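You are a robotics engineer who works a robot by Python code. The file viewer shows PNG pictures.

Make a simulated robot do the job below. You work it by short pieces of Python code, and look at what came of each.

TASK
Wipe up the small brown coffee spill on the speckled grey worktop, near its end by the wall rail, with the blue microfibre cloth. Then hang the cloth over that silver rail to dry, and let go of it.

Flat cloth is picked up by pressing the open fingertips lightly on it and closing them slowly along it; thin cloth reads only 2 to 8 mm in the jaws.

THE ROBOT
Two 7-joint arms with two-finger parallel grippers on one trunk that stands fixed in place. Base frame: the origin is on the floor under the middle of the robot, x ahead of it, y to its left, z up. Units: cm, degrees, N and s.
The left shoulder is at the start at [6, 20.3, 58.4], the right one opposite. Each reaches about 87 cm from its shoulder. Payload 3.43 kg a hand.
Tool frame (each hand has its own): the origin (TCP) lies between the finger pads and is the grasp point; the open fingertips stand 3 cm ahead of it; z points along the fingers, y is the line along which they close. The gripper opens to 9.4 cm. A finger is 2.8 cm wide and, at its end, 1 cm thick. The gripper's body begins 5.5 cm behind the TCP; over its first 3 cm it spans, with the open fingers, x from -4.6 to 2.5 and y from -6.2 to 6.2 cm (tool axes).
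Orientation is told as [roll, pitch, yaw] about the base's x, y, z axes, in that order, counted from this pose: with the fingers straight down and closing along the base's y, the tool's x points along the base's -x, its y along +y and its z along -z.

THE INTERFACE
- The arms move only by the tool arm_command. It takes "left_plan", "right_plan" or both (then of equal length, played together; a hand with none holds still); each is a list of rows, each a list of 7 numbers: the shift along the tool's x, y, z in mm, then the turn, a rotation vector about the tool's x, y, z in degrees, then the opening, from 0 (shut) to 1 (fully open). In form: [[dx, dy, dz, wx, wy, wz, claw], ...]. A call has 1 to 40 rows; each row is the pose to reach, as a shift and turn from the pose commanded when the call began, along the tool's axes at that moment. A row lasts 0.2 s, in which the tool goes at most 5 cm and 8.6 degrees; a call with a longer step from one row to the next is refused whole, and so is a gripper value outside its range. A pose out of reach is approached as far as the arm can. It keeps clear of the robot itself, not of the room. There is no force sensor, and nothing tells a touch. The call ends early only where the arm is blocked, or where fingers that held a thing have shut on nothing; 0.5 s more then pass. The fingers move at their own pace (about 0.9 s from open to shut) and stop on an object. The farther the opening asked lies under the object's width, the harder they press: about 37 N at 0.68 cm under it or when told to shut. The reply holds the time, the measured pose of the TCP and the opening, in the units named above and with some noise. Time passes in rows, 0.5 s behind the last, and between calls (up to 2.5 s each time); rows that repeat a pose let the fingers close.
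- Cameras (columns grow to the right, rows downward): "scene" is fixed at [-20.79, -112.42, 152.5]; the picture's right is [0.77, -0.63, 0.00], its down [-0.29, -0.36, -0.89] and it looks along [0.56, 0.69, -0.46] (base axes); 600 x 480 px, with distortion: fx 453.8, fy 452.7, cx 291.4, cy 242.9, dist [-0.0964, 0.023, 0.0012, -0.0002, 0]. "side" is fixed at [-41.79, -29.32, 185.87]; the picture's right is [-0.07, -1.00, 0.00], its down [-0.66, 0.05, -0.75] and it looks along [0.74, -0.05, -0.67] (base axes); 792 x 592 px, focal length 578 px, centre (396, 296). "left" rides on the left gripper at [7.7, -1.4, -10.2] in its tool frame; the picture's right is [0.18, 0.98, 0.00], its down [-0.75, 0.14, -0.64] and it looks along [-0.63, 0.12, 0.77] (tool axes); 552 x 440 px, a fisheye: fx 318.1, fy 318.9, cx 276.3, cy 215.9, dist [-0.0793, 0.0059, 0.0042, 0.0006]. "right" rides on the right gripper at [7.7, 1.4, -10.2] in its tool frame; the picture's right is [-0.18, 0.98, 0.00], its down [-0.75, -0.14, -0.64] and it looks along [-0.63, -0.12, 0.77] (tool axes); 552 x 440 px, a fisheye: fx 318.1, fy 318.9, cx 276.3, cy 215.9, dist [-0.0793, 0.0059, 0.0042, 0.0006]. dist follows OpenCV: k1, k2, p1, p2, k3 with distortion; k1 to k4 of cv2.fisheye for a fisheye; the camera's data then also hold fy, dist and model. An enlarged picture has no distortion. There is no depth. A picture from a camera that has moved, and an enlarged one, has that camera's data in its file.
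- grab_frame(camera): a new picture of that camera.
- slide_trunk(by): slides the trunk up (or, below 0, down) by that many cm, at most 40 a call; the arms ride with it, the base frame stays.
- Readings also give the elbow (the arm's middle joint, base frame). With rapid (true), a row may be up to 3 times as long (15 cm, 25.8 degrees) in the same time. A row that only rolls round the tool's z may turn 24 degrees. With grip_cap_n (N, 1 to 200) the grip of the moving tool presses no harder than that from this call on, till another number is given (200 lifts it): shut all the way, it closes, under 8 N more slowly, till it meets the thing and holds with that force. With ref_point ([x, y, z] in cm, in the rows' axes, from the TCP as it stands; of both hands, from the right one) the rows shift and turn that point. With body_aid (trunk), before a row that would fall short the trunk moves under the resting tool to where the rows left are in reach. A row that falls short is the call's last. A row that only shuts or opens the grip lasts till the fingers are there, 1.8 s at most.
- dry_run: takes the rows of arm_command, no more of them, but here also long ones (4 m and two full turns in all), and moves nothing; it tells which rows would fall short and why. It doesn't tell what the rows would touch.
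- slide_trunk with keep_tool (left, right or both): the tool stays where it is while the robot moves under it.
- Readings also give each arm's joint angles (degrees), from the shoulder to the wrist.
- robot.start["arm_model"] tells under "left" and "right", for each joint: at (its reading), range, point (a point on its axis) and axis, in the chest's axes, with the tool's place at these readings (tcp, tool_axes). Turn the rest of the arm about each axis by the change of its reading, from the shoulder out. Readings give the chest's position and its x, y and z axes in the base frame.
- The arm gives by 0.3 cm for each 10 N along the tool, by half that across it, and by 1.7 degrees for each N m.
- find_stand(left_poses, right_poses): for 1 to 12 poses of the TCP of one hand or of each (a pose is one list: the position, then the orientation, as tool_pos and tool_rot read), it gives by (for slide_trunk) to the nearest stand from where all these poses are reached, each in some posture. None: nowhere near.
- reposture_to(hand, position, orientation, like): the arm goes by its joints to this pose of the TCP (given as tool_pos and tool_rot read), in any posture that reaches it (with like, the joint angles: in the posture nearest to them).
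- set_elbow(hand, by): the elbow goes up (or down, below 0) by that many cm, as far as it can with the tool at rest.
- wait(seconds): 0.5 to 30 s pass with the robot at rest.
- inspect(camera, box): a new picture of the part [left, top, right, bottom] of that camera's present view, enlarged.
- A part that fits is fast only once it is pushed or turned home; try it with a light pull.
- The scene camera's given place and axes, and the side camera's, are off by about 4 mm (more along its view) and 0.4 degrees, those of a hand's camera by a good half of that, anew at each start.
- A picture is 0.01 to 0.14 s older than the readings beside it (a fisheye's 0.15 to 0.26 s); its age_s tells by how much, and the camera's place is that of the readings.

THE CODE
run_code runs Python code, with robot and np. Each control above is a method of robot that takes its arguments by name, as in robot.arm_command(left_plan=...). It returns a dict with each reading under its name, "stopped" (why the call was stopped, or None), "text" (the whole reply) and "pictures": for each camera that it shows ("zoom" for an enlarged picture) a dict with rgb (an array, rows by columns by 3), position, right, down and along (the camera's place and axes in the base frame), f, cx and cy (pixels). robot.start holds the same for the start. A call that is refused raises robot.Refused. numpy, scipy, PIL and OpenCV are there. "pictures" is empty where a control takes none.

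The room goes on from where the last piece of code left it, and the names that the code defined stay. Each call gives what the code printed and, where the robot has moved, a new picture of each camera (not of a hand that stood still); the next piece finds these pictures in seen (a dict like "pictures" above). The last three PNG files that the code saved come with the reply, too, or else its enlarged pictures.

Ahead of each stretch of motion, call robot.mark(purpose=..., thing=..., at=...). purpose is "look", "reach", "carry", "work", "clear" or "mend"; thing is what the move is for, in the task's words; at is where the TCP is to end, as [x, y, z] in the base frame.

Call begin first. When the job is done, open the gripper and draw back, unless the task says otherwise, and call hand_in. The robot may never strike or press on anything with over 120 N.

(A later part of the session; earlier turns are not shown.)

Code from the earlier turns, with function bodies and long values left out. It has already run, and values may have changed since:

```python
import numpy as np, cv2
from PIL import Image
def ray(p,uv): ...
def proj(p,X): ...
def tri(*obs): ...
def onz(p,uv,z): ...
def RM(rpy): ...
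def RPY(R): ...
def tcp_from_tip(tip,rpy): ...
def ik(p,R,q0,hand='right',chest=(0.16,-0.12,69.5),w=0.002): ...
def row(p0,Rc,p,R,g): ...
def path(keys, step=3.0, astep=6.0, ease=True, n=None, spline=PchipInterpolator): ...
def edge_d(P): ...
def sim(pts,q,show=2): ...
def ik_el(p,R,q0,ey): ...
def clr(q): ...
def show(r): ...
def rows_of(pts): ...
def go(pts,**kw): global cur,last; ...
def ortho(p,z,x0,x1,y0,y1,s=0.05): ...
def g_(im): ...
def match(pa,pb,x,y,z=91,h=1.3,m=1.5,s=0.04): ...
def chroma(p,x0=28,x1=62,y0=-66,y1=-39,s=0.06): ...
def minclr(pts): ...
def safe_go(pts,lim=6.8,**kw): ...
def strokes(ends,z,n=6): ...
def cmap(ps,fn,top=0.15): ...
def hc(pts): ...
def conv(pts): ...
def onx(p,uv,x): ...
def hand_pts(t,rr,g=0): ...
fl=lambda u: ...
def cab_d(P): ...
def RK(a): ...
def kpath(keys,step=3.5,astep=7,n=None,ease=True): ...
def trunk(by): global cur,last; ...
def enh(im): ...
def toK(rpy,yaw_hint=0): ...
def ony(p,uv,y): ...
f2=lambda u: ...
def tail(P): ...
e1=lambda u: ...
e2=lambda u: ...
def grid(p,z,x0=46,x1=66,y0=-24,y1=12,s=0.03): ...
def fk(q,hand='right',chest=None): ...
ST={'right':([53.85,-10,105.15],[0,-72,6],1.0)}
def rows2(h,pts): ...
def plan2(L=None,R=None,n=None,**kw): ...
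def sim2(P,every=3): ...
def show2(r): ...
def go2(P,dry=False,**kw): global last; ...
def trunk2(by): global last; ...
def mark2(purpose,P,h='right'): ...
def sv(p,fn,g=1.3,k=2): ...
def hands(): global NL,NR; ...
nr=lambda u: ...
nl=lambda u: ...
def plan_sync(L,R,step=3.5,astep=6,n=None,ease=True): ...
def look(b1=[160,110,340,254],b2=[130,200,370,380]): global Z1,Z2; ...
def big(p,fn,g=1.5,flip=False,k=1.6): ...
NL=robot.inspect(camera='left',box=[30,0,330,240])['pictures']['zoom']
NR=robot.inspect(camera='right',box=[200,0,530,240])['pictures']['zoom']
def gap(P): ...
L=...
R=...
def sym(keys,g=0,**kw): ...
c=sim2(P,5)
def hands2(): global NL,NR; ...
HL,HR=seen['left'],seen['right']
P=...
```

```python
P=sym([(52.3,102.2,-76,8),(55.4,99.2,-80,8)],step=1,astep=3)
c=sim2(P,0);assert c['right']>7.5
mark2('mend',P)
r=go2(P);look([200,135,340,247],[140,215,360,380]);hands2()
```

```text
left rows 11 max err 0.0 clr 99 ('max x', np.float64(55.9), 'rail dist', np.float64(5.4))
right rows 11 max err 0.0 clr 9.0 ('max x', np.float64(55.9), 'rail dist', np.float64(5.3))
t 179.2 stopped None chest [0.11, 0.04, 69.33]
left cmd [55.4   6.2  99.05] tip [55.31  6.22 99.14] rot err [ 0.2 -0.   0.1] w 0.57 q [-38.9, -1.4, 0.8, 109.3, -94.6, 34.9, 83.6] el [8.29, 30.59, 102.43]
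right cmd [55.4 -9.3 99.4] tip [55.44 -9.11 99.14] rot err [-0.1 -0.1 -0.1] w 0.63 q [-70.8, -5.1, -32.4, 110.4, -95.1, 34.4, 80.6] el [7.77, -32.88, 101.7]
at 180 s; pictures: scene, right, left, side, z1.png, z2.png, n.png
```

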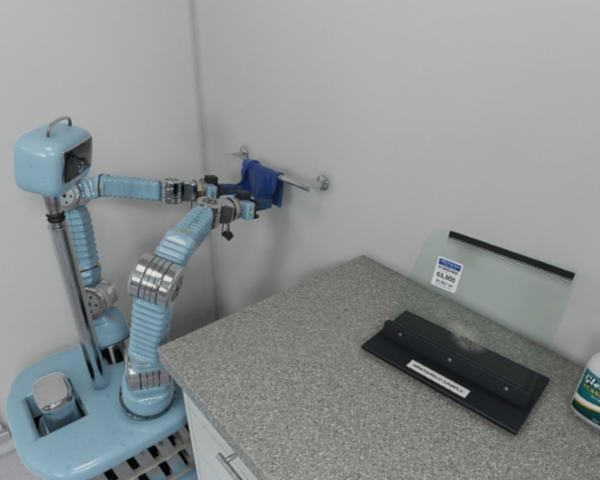

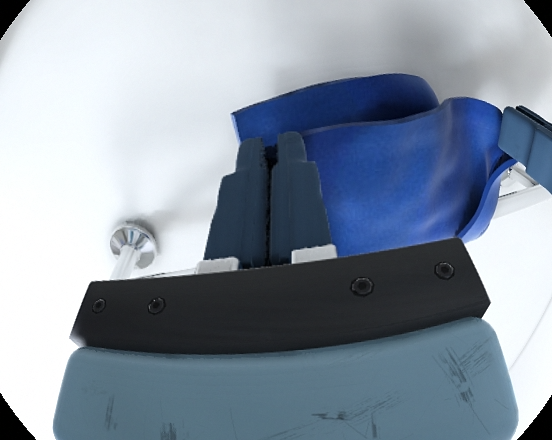

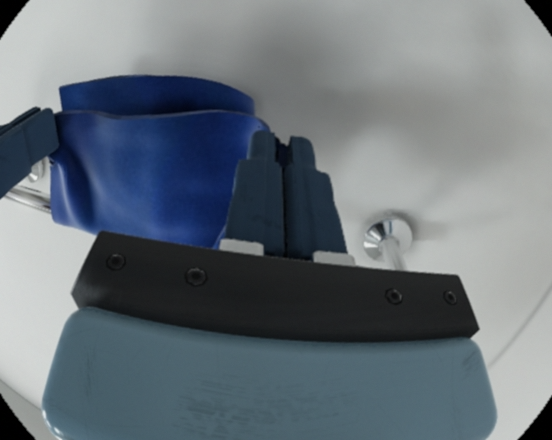

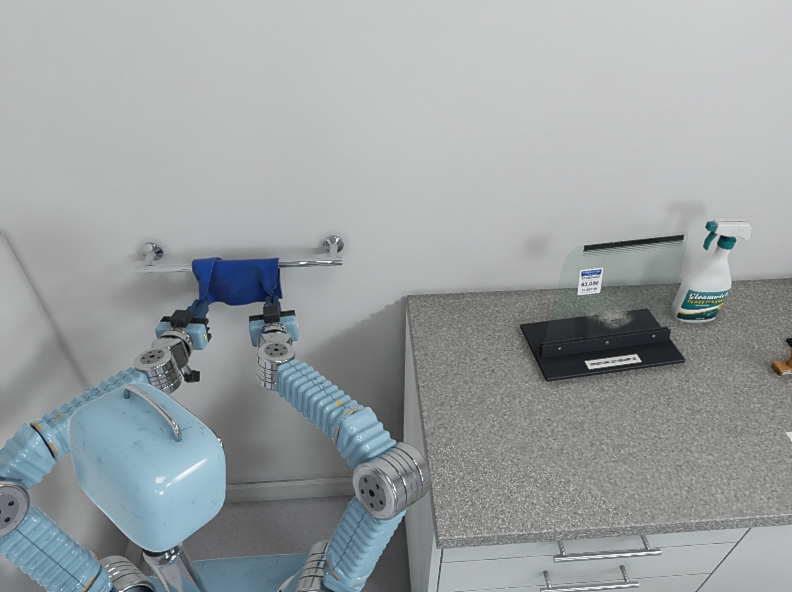

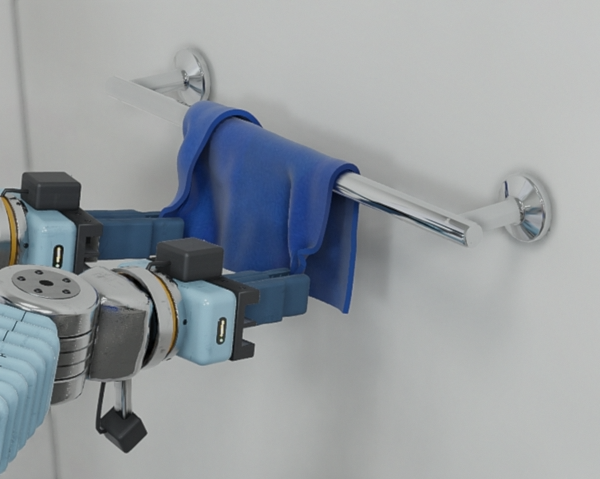

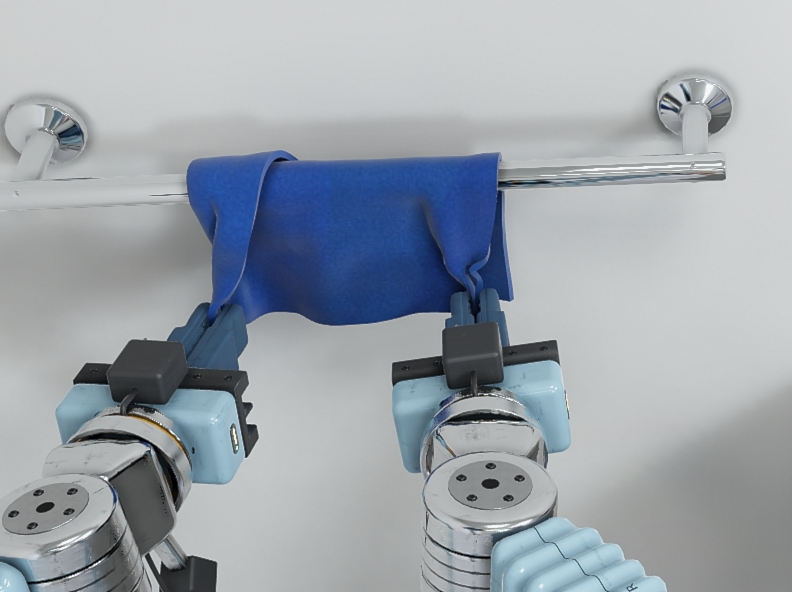

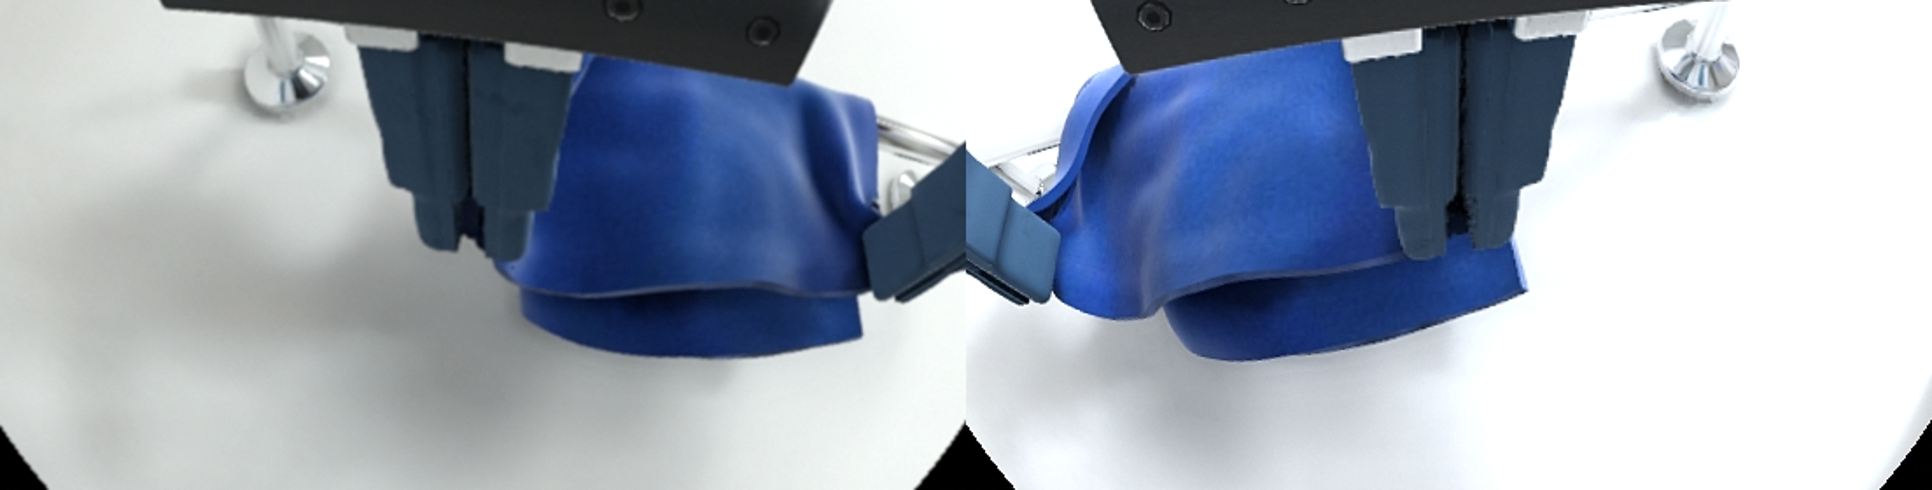

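```python
HL,HR=seen['left'],seen['right']
print('C',tri((Z1,(345,313)),(Z2,(512,300)),(HR,(231,113)),(HL,(59,87))))
def curve3(pa,ca,pb,cb):
    cb=np.array(cb,float);s=np.linspace(0,len(cb)-1,120);B_=np.c_[np.interp(s,range(len(cb)),cb[:,0]),np.interp(s,range(len(cb)),cb[:,1])]
    for u in ca:
        print('  ',min((tri((pa,u),(pb,w)) for w in B_),key=lambda t:t[1][0]+max(0,abs(t[0][0]-57.5)-3)))
print('front edge');curve3(Z2,[(290,313),(330,324),(380,321),(420,313)],HR,[(305,130),(350,124),(400,120),(440,108),(455,98),(480,99),(500,110)])
for x in (58,59): print('back edge at x',x,[tuple(onx(HR,u,x)[1:].round(1).tolist()) for u in [(270,98),(320,83),(370,75),(410,74),(430,84),(438,103)]],[tuple(onx(HL,u,x)[1:].round(1).tolist()) for u in [(100,78),(150,74),(200,77),(235,87),(253,98)]])
```

```text
C (array([ 58.43, -10.63,  96.96]), [0.24, 0.31, 0.34, 0.19])
front edge
   (array([57.87,  3.4 , 97.56]), [0.01, 0.01])
   (array([56.34,  0.65, 97.83]), [0.02, 0.02])
   (array([56.03, -2.54, 98.16]), [0.02, 0.02])
   (array([56.6 , -4.97, 98.17]), [0.01, 0.01])
back edge at x 58 [(-8.6, 96.3), (-5.8, 95.9), (-2.8, 95.8), (-0.1, 95.9), (1.4, 96.6), (1.9, 97.9)] [(-6.2, 96.2), (-2.2, 95.8), (1.0, 95.8), (3.1, 96.1), (4.2, 96.6)]
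back edge at x 59 [(-8.6, 96.4), (-5.6, 96.0), (-2.4, 95.9), (0.5, 96.0), (2.0, 96.7), (2.6, 98.1)] [(-6.9, 96.3), (-2.8, 95.9), (0.7, 95.9), (2.9, 96.2), (4.1, 96.7)]
at 180 s; pictures: none, as the robot has not moved
```

```python
P=sym([(55.4,98.8,-80,8)],n=1,ease=False)
lt,lr,_=P['left'][0][-1]
P['left']=(P['left'][0]+[(lt,lr,0.35)],(list(lt),P['left'][1][1],0.35));P['right'][0].append(P['right'][0][-1])
mark2('clear',P,'left')
r=go2(P)
P=plan2(L=[([51,6.8,99.3],[0,-78,-8],0.7)],step=1.2)
mark2('clear',P,'left')
r=go2(P);look([200,135,340,247],[140,215,360,380]);hands2()
```

```text
t 180.4 stopped None chest [0.11, 0.04, 69.33]
left cmd [55.4   6.2  98.65] tip [55.31  6.3  98.69] rot err [ 0.2 -0.   0.2] w 3.31 q [-38.8, -1.5, 0.8, 109.9, -95.4, 34.9, 84.6] el [7.84, 30.57, 102.17]
right cmd [55.4 -9.3 99. ] tip [55.33 -9.06 98.89] rot err [-0.1 -0.1  0. ] w 0.63 q [-70.7, -5.1, -32.3, 111.0, -95.9, 34.4, 81.5] el [7.79, -32.92, 101.76]
t 182.4 stopped None chest [0.09, 0.05, 69.33]
left cmd [51.   6.8 99.3] tip [50.96  6.92 99.43] rot err [-0.2 -0.2  0.1] w 6.57 q [-40.7, -7.0, 3.3, 112.9, -86.9, 39.1, 77.9] el [5.25, 32.47, 101.9]
right cmd [55.4 -9.3 99. ] tip [55.33 -9.05 98.91] rot err [-0.1 -0.1  0. ] w 0.63 q [-70.7, -5.1, -32.4, 110.9, -95.8, 34.3, 81.5] el [8.08, -32.65, 101.45]
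at 182 s; pictures: scene, left, side, z1.png, z2.png, n.png
```

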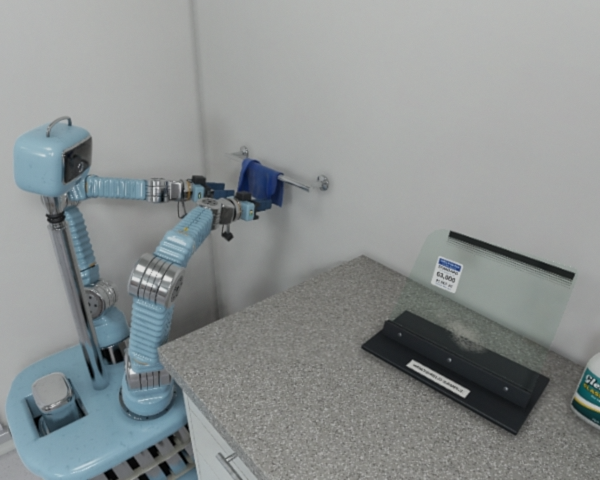

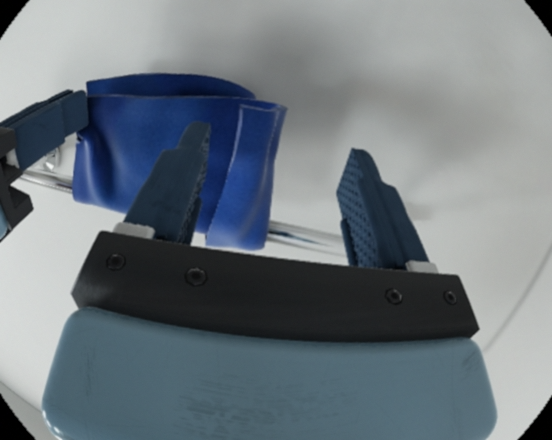

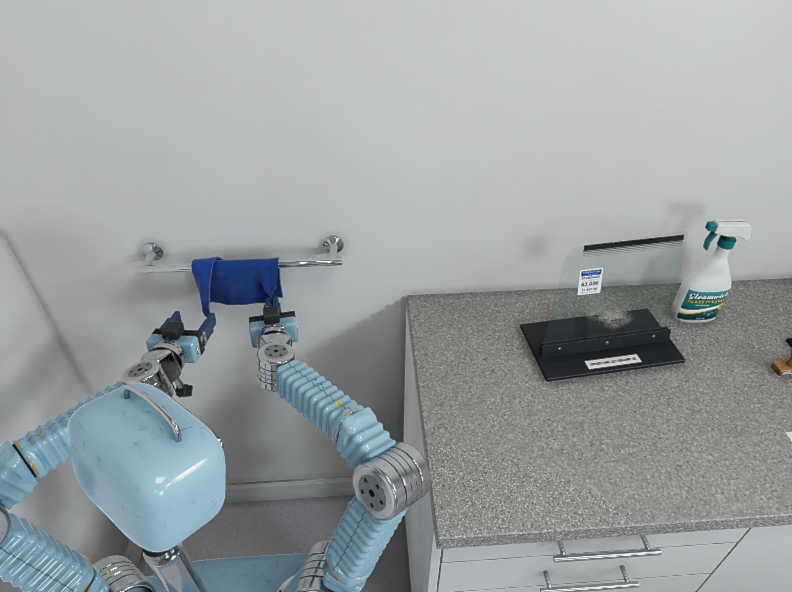

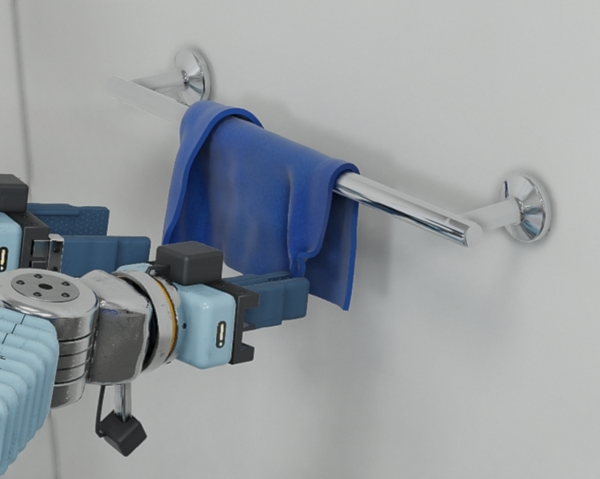

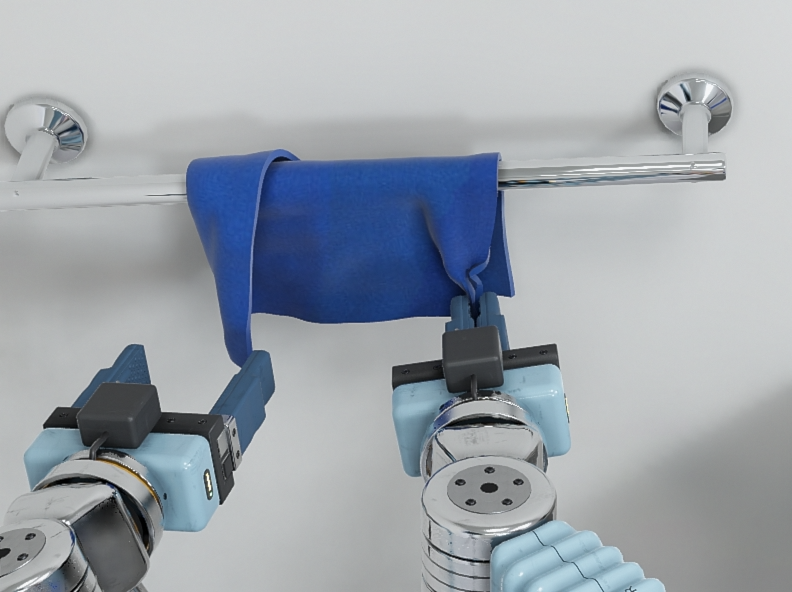

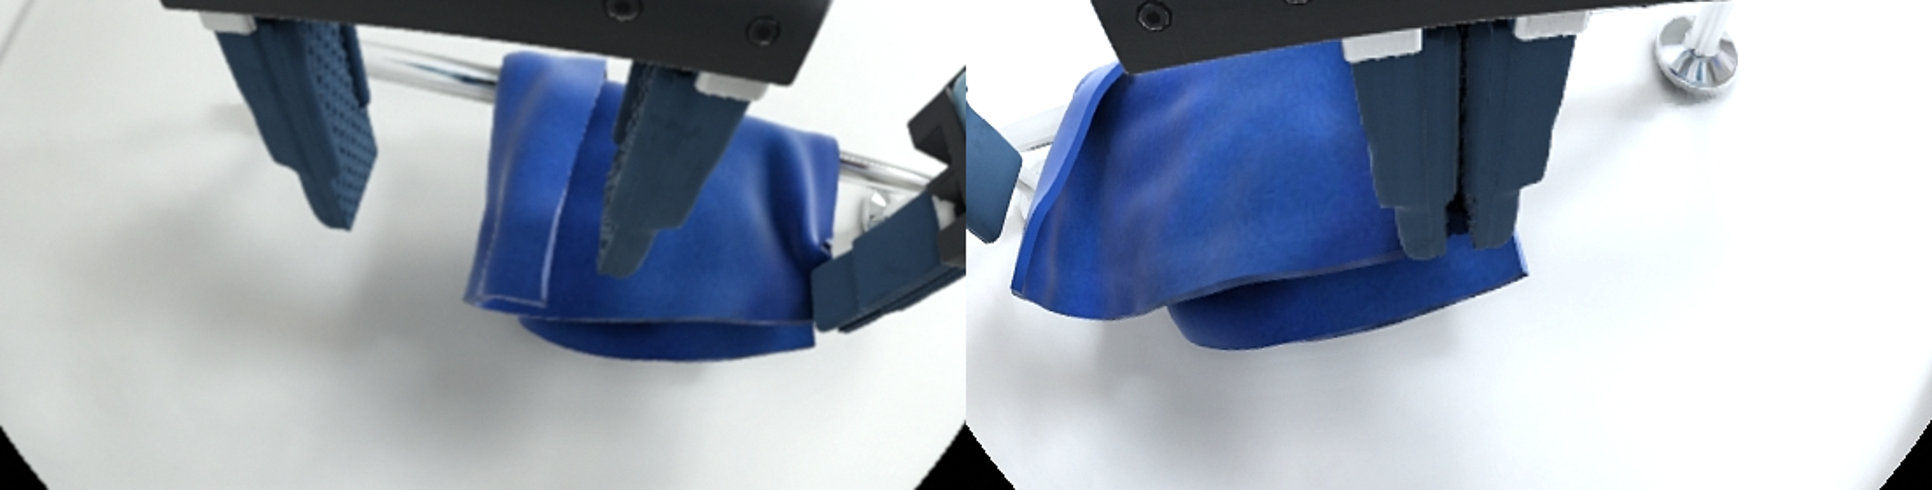

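```python
t,a_,_=ST['right']
P={'right':([(np.array(t,float),RPY(RK(a_)),0.35)],(t,a_,0.35))}
mark2('clear',P)
r=go2(P)
P=plan2(R=[([51,-9.9,99.6],[0,-74,8],0.7)],step=1.2)
c=sim2(P,0);assert c['right']>7.3
mark2('clear',P)
r=go2(P);look([200,135,340,247],[140,215,360,380]);hands2();ZA=Z1
```

```text
t 183.2 stopped None chest [0.1, 0.05, 69.33]
left cmd [51.   6.8 99.3] tip [50.94  6.9  99.48] rot err [-0.2 -0.2  0.1] w 6.57 q [-40.7, -7.0, 3.4, 112.8, -86.8, 39.2, 77.8] el [5.25, 32.47, 101.9]
right cmd [55.4 -9.3 99. ] tip [55.4  -9.13 98.94] rot err [-0.1 -0.   0. ] w 3.31 q [-70.6, -5.0, -32.4, 110.8, -95.7, 34.2, 81.4] el [8.08, -32.65, 101.45]
right rows 6 max err 0.0 clr 7.8 ('max x', np.float64(55.7), 'rail dist', np.float64(6.5))
t 185.4 stopped None chest [0.09, 0.04, 69.32]
left cmd [51.   6.8 99.3] tip [50.94  6.9  99.48] rot err [-0.2 -0.2  0.1] w 6.57 q [-40.7, -7.0, 3.3, 112.8, -86.8, 39.2, 77.7] el [5.25, 32.47, 101.9]
right cmd [51.  -9.9 99.6] tip [51.12 -9.8  99.4 ] rot err [ 0.1 -0.2 -0. ] w 6.62 q [-78.2, -11.4, -31.5, 110.7, -82.1, 45.3, 67.2] el [7.05, -35.78, 100.42]
at 187 s; pictures: scene, right, side, z1.png, z2.png, n.png
```

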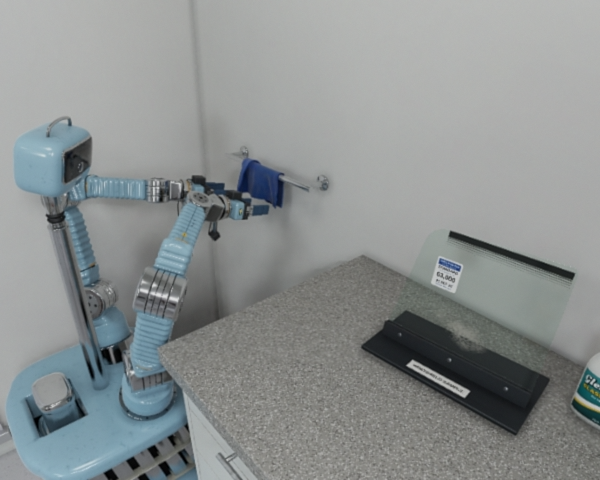

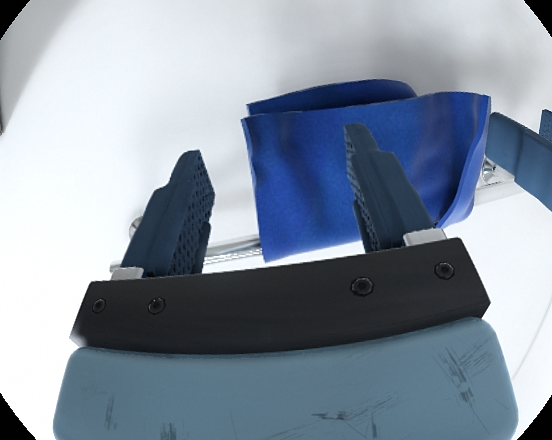

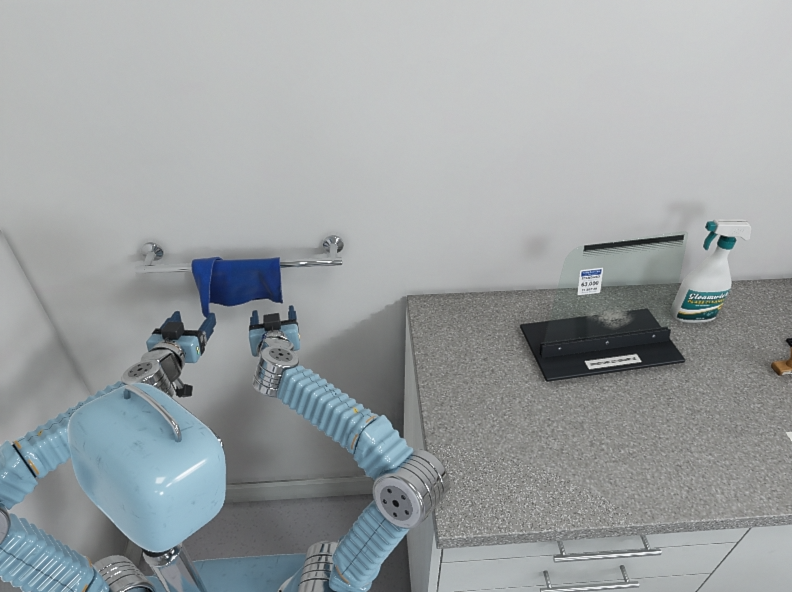

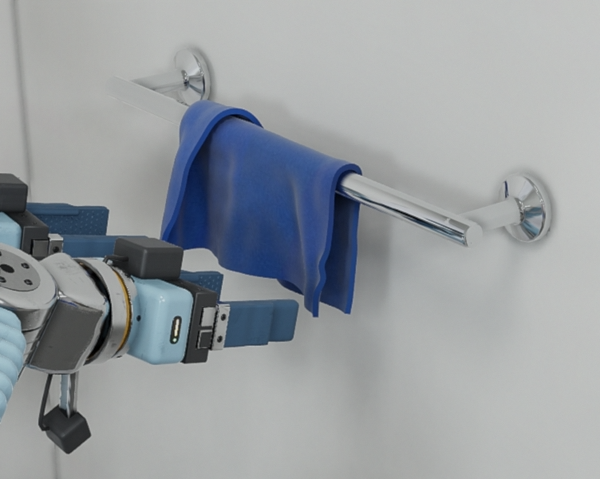

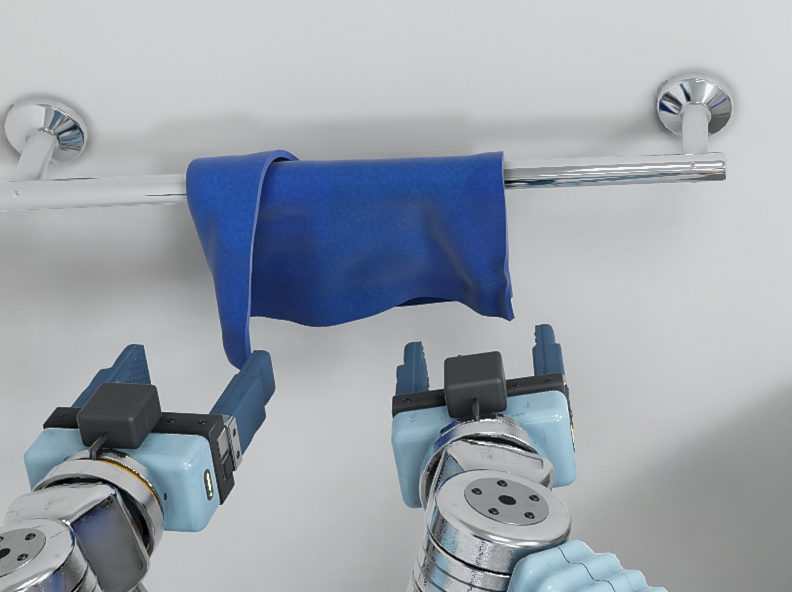

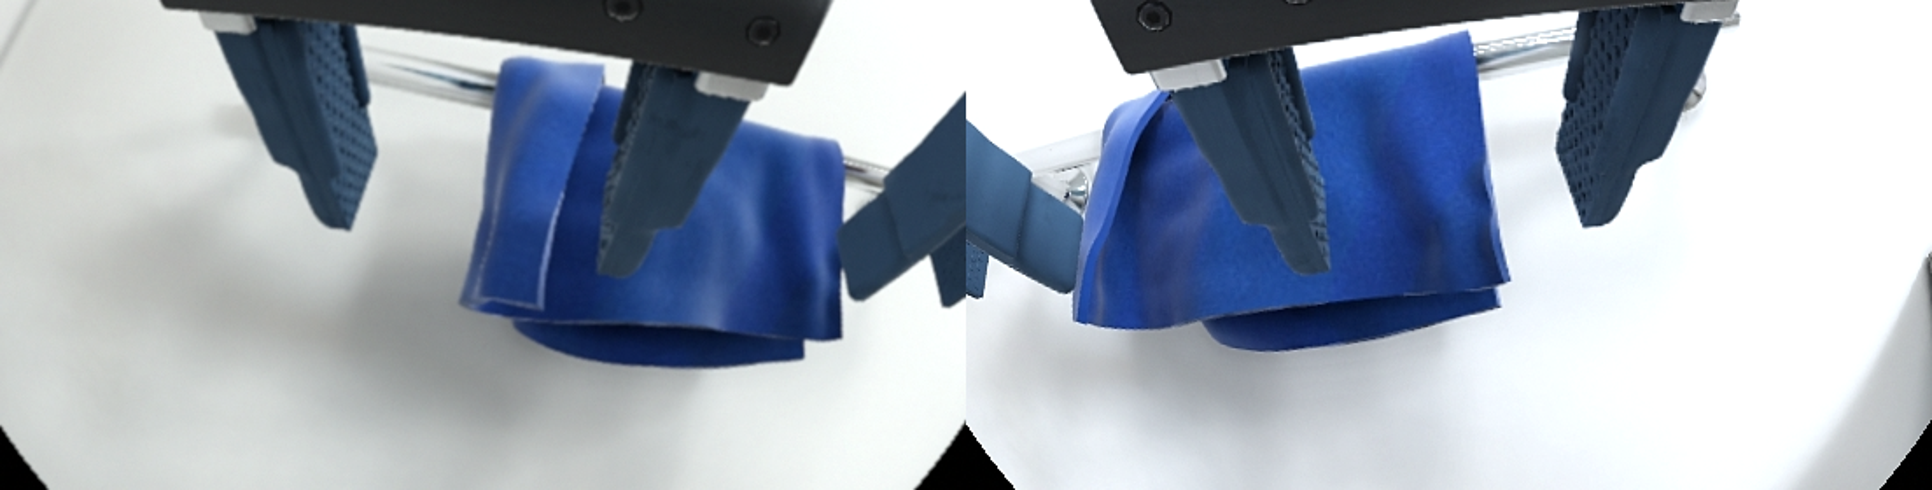

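```python
P=plan_sync(L=[([47,7.5,98.5],[0,-60,-7],.85),([41,14,94],[0,-22,-2],1.0)],R=[([47.5,-10.8,98.5],[0,-55,7],.85),([41,-16,94],[0,-18,2],1.0)],step=2.5,astep=6.5)
c=sim2(P,3);assert c['right']>7.3
mark2('clear',P)
r=go2(P)
look([200,135,340,247],[140,215,360,380]);ZB=Z2
r=robot.wait(seconds=8)
look([200,135,340,247],[140,215,360,380])
def mask(p):
    im=p['rgb'].astype(int);m=(im[...,2]-im[...,1]>35);m[385:]=0;ys,xs=np.nonzero(m);return m.sum(),xs.mean().round(2),ys.mean().round(2)
print(mask(ZB),mask(Z2))
W=robot.inspect(camera='side',box=[390,280,690,560])['pictures']['zoom'];Image.fromarray(W['rgb']).save('w.png')
c=chroma(W);c=c-np.median(c);print('film',c[130:440,70:380].max())
```

```text
left 0 [50.5  6.8 99.3] [-41.  -7.   3. 112. -83.  40.  74.] 0.0 el [  5.  32. 102.] wr [ 28.  10. 105.]
left 3 [47.   7.5 98.5] [-45.  -7.   3. 103. -56.  55.  52.] 0.0 el [  6.  32. 102.] wr [ 27.  10. 110.]
left 6 [43.7  9.8 96.7] [-45.  -4.   2.  92. -40.  74.  40.] 0.0 el [  7.  31. 102.] wr [ 28.  11. 114.]
left 9 [41.3 13.5 94.4] [-42.  -2.  -1.  86. -29.  88.  33.] 0.0 el [  8.  30. 102.] wr [ 32.  14. 116.]
left 10 [41. 14. 94.] [-41.  -1.  -2.  85. -28.  90.  32.] 0.0 el [  8.  30. 102.] wr [ 32.  14. 116.]
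left rows 11 max err 0.0 clr 99 ('max x', np.float64(51.5), 'rail dist', np.float64(8.5))
right 0 [50.6 -9.9 99.5] [-79. -11. -32. 109. -78.  47.  63.] 0.0 el [  7. -36. 100.] wr [ 28. -13. 107.]
right 3 [ 47.5 -10.8  98.5] [-82.  -9. -33.  99. -55.  63.  46.] 0.0 el [  8. -35. 101.] wr [ 28. -13. 112.]
right 6 [ 44.1 -12.8  96.6] [-82.  -5. -37.  88. -38.  80.  35.] 0.0 el [  8. -32. 102.] wr [ 30. -14. 116.]
right 9 [ 41.3 -15.6  94.3] [-78.  -1. -41.  82. -28.  93.  29.] 0.0 el [  9. -31. 102.] wr [ 33. -16. 116.]
right 10 [ 41. -16.  94.] [-78.  -1. -42.  82. -26.  94.  28.] 0.0 el [  9. -30. 102.] wr [ 34. -16. 116.]
right rows 11 max err 0.0 clr 7.5 ('max x', np.float64(51.7), 'rail dist', np.float64(8.2))
t 189.1 stopped None chest [0.1, 0.05, 69.32]
left cmd [41 14 94] tip [40.91 14.03 94.05] rot err [-0.2 -0.2  0. ] w 9.38 q [-40.1, -1.8, -0.3, 85.0, -28.3, 90.3, 32.0] el [8.02, 30.41, 102.28]
right cmd [ 41 -16  94] tip [ 41.08 -15.71  93.84] rot err [ 0.1 -0.1  0.2] w 9.15 q [-74.5, -0.8, -37.9, 82.1, -26.5, 94.1, 28.3] el [8.76, -30.34, 102.33]
(np.int64(47032), np.float64(342.84), np.float64(235.32)) (np.int64(47055), np.float64(342.96), np.float64(235.41))
film 0.015715016
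at 197 s; pictures: scene, right, left, side, z1.png, z2.png, w.png
```

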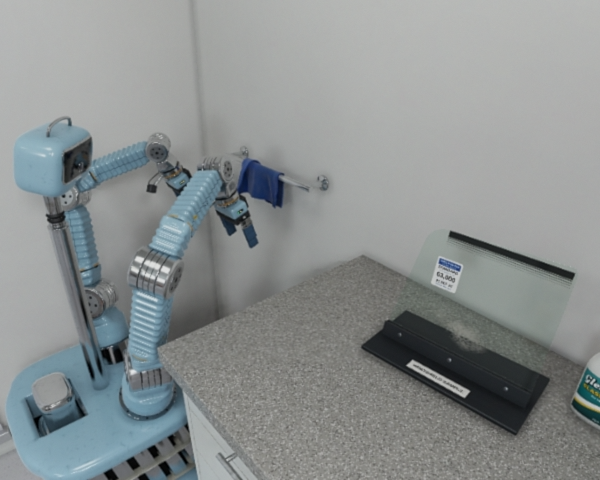

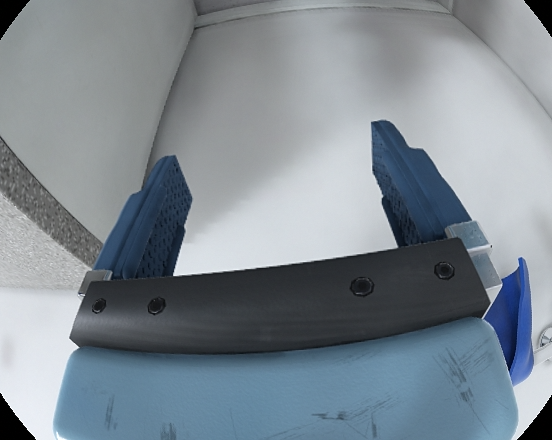

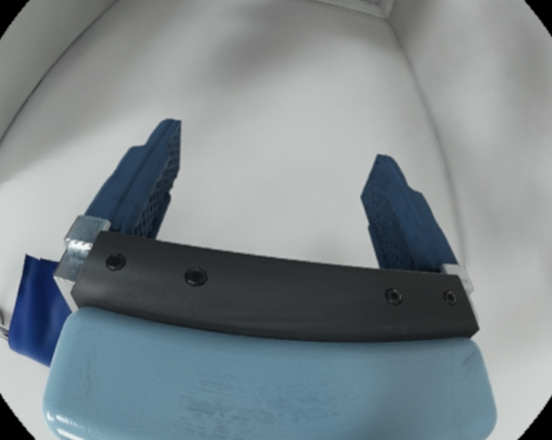

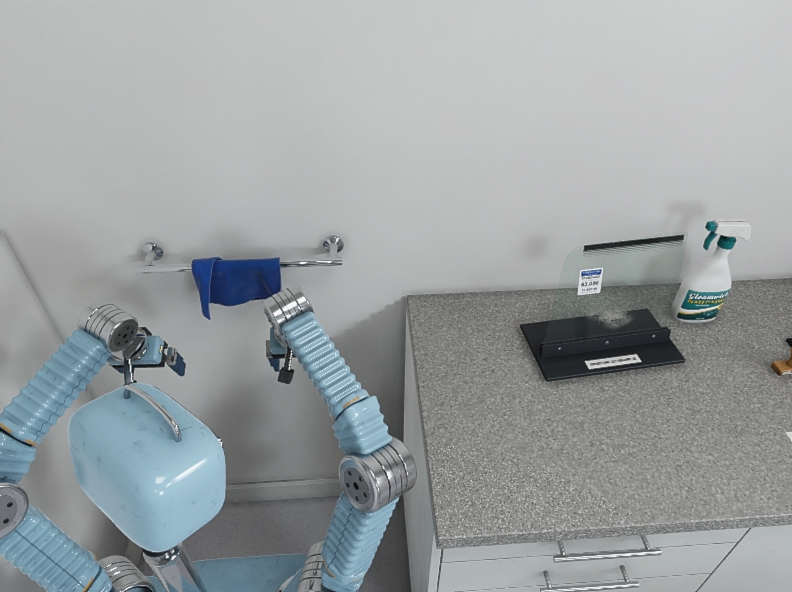

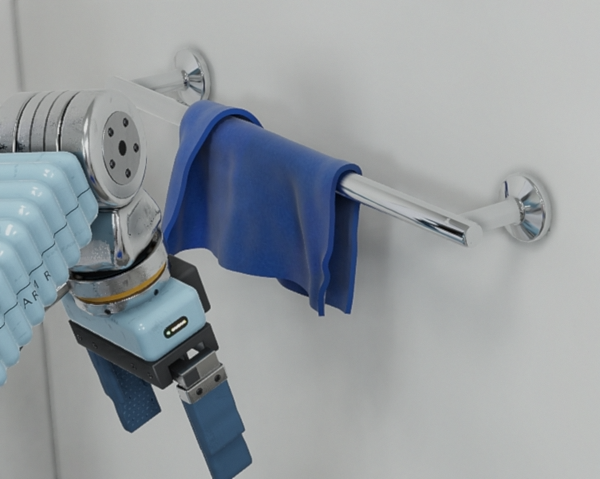

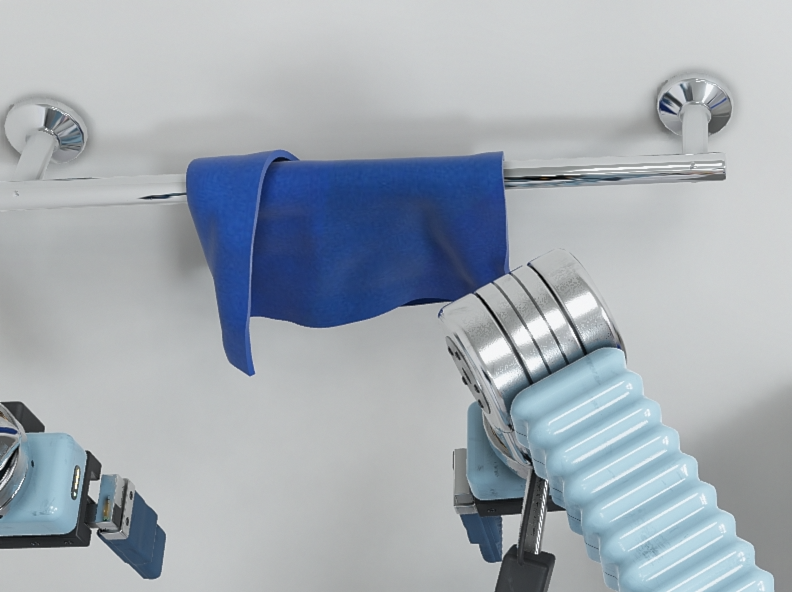

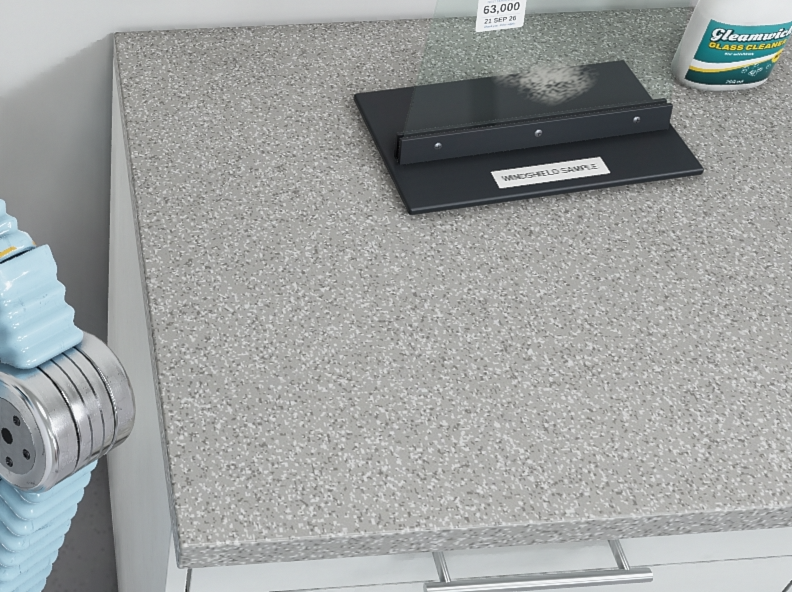

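Request:
hand_in()

```text
Handed in.
```

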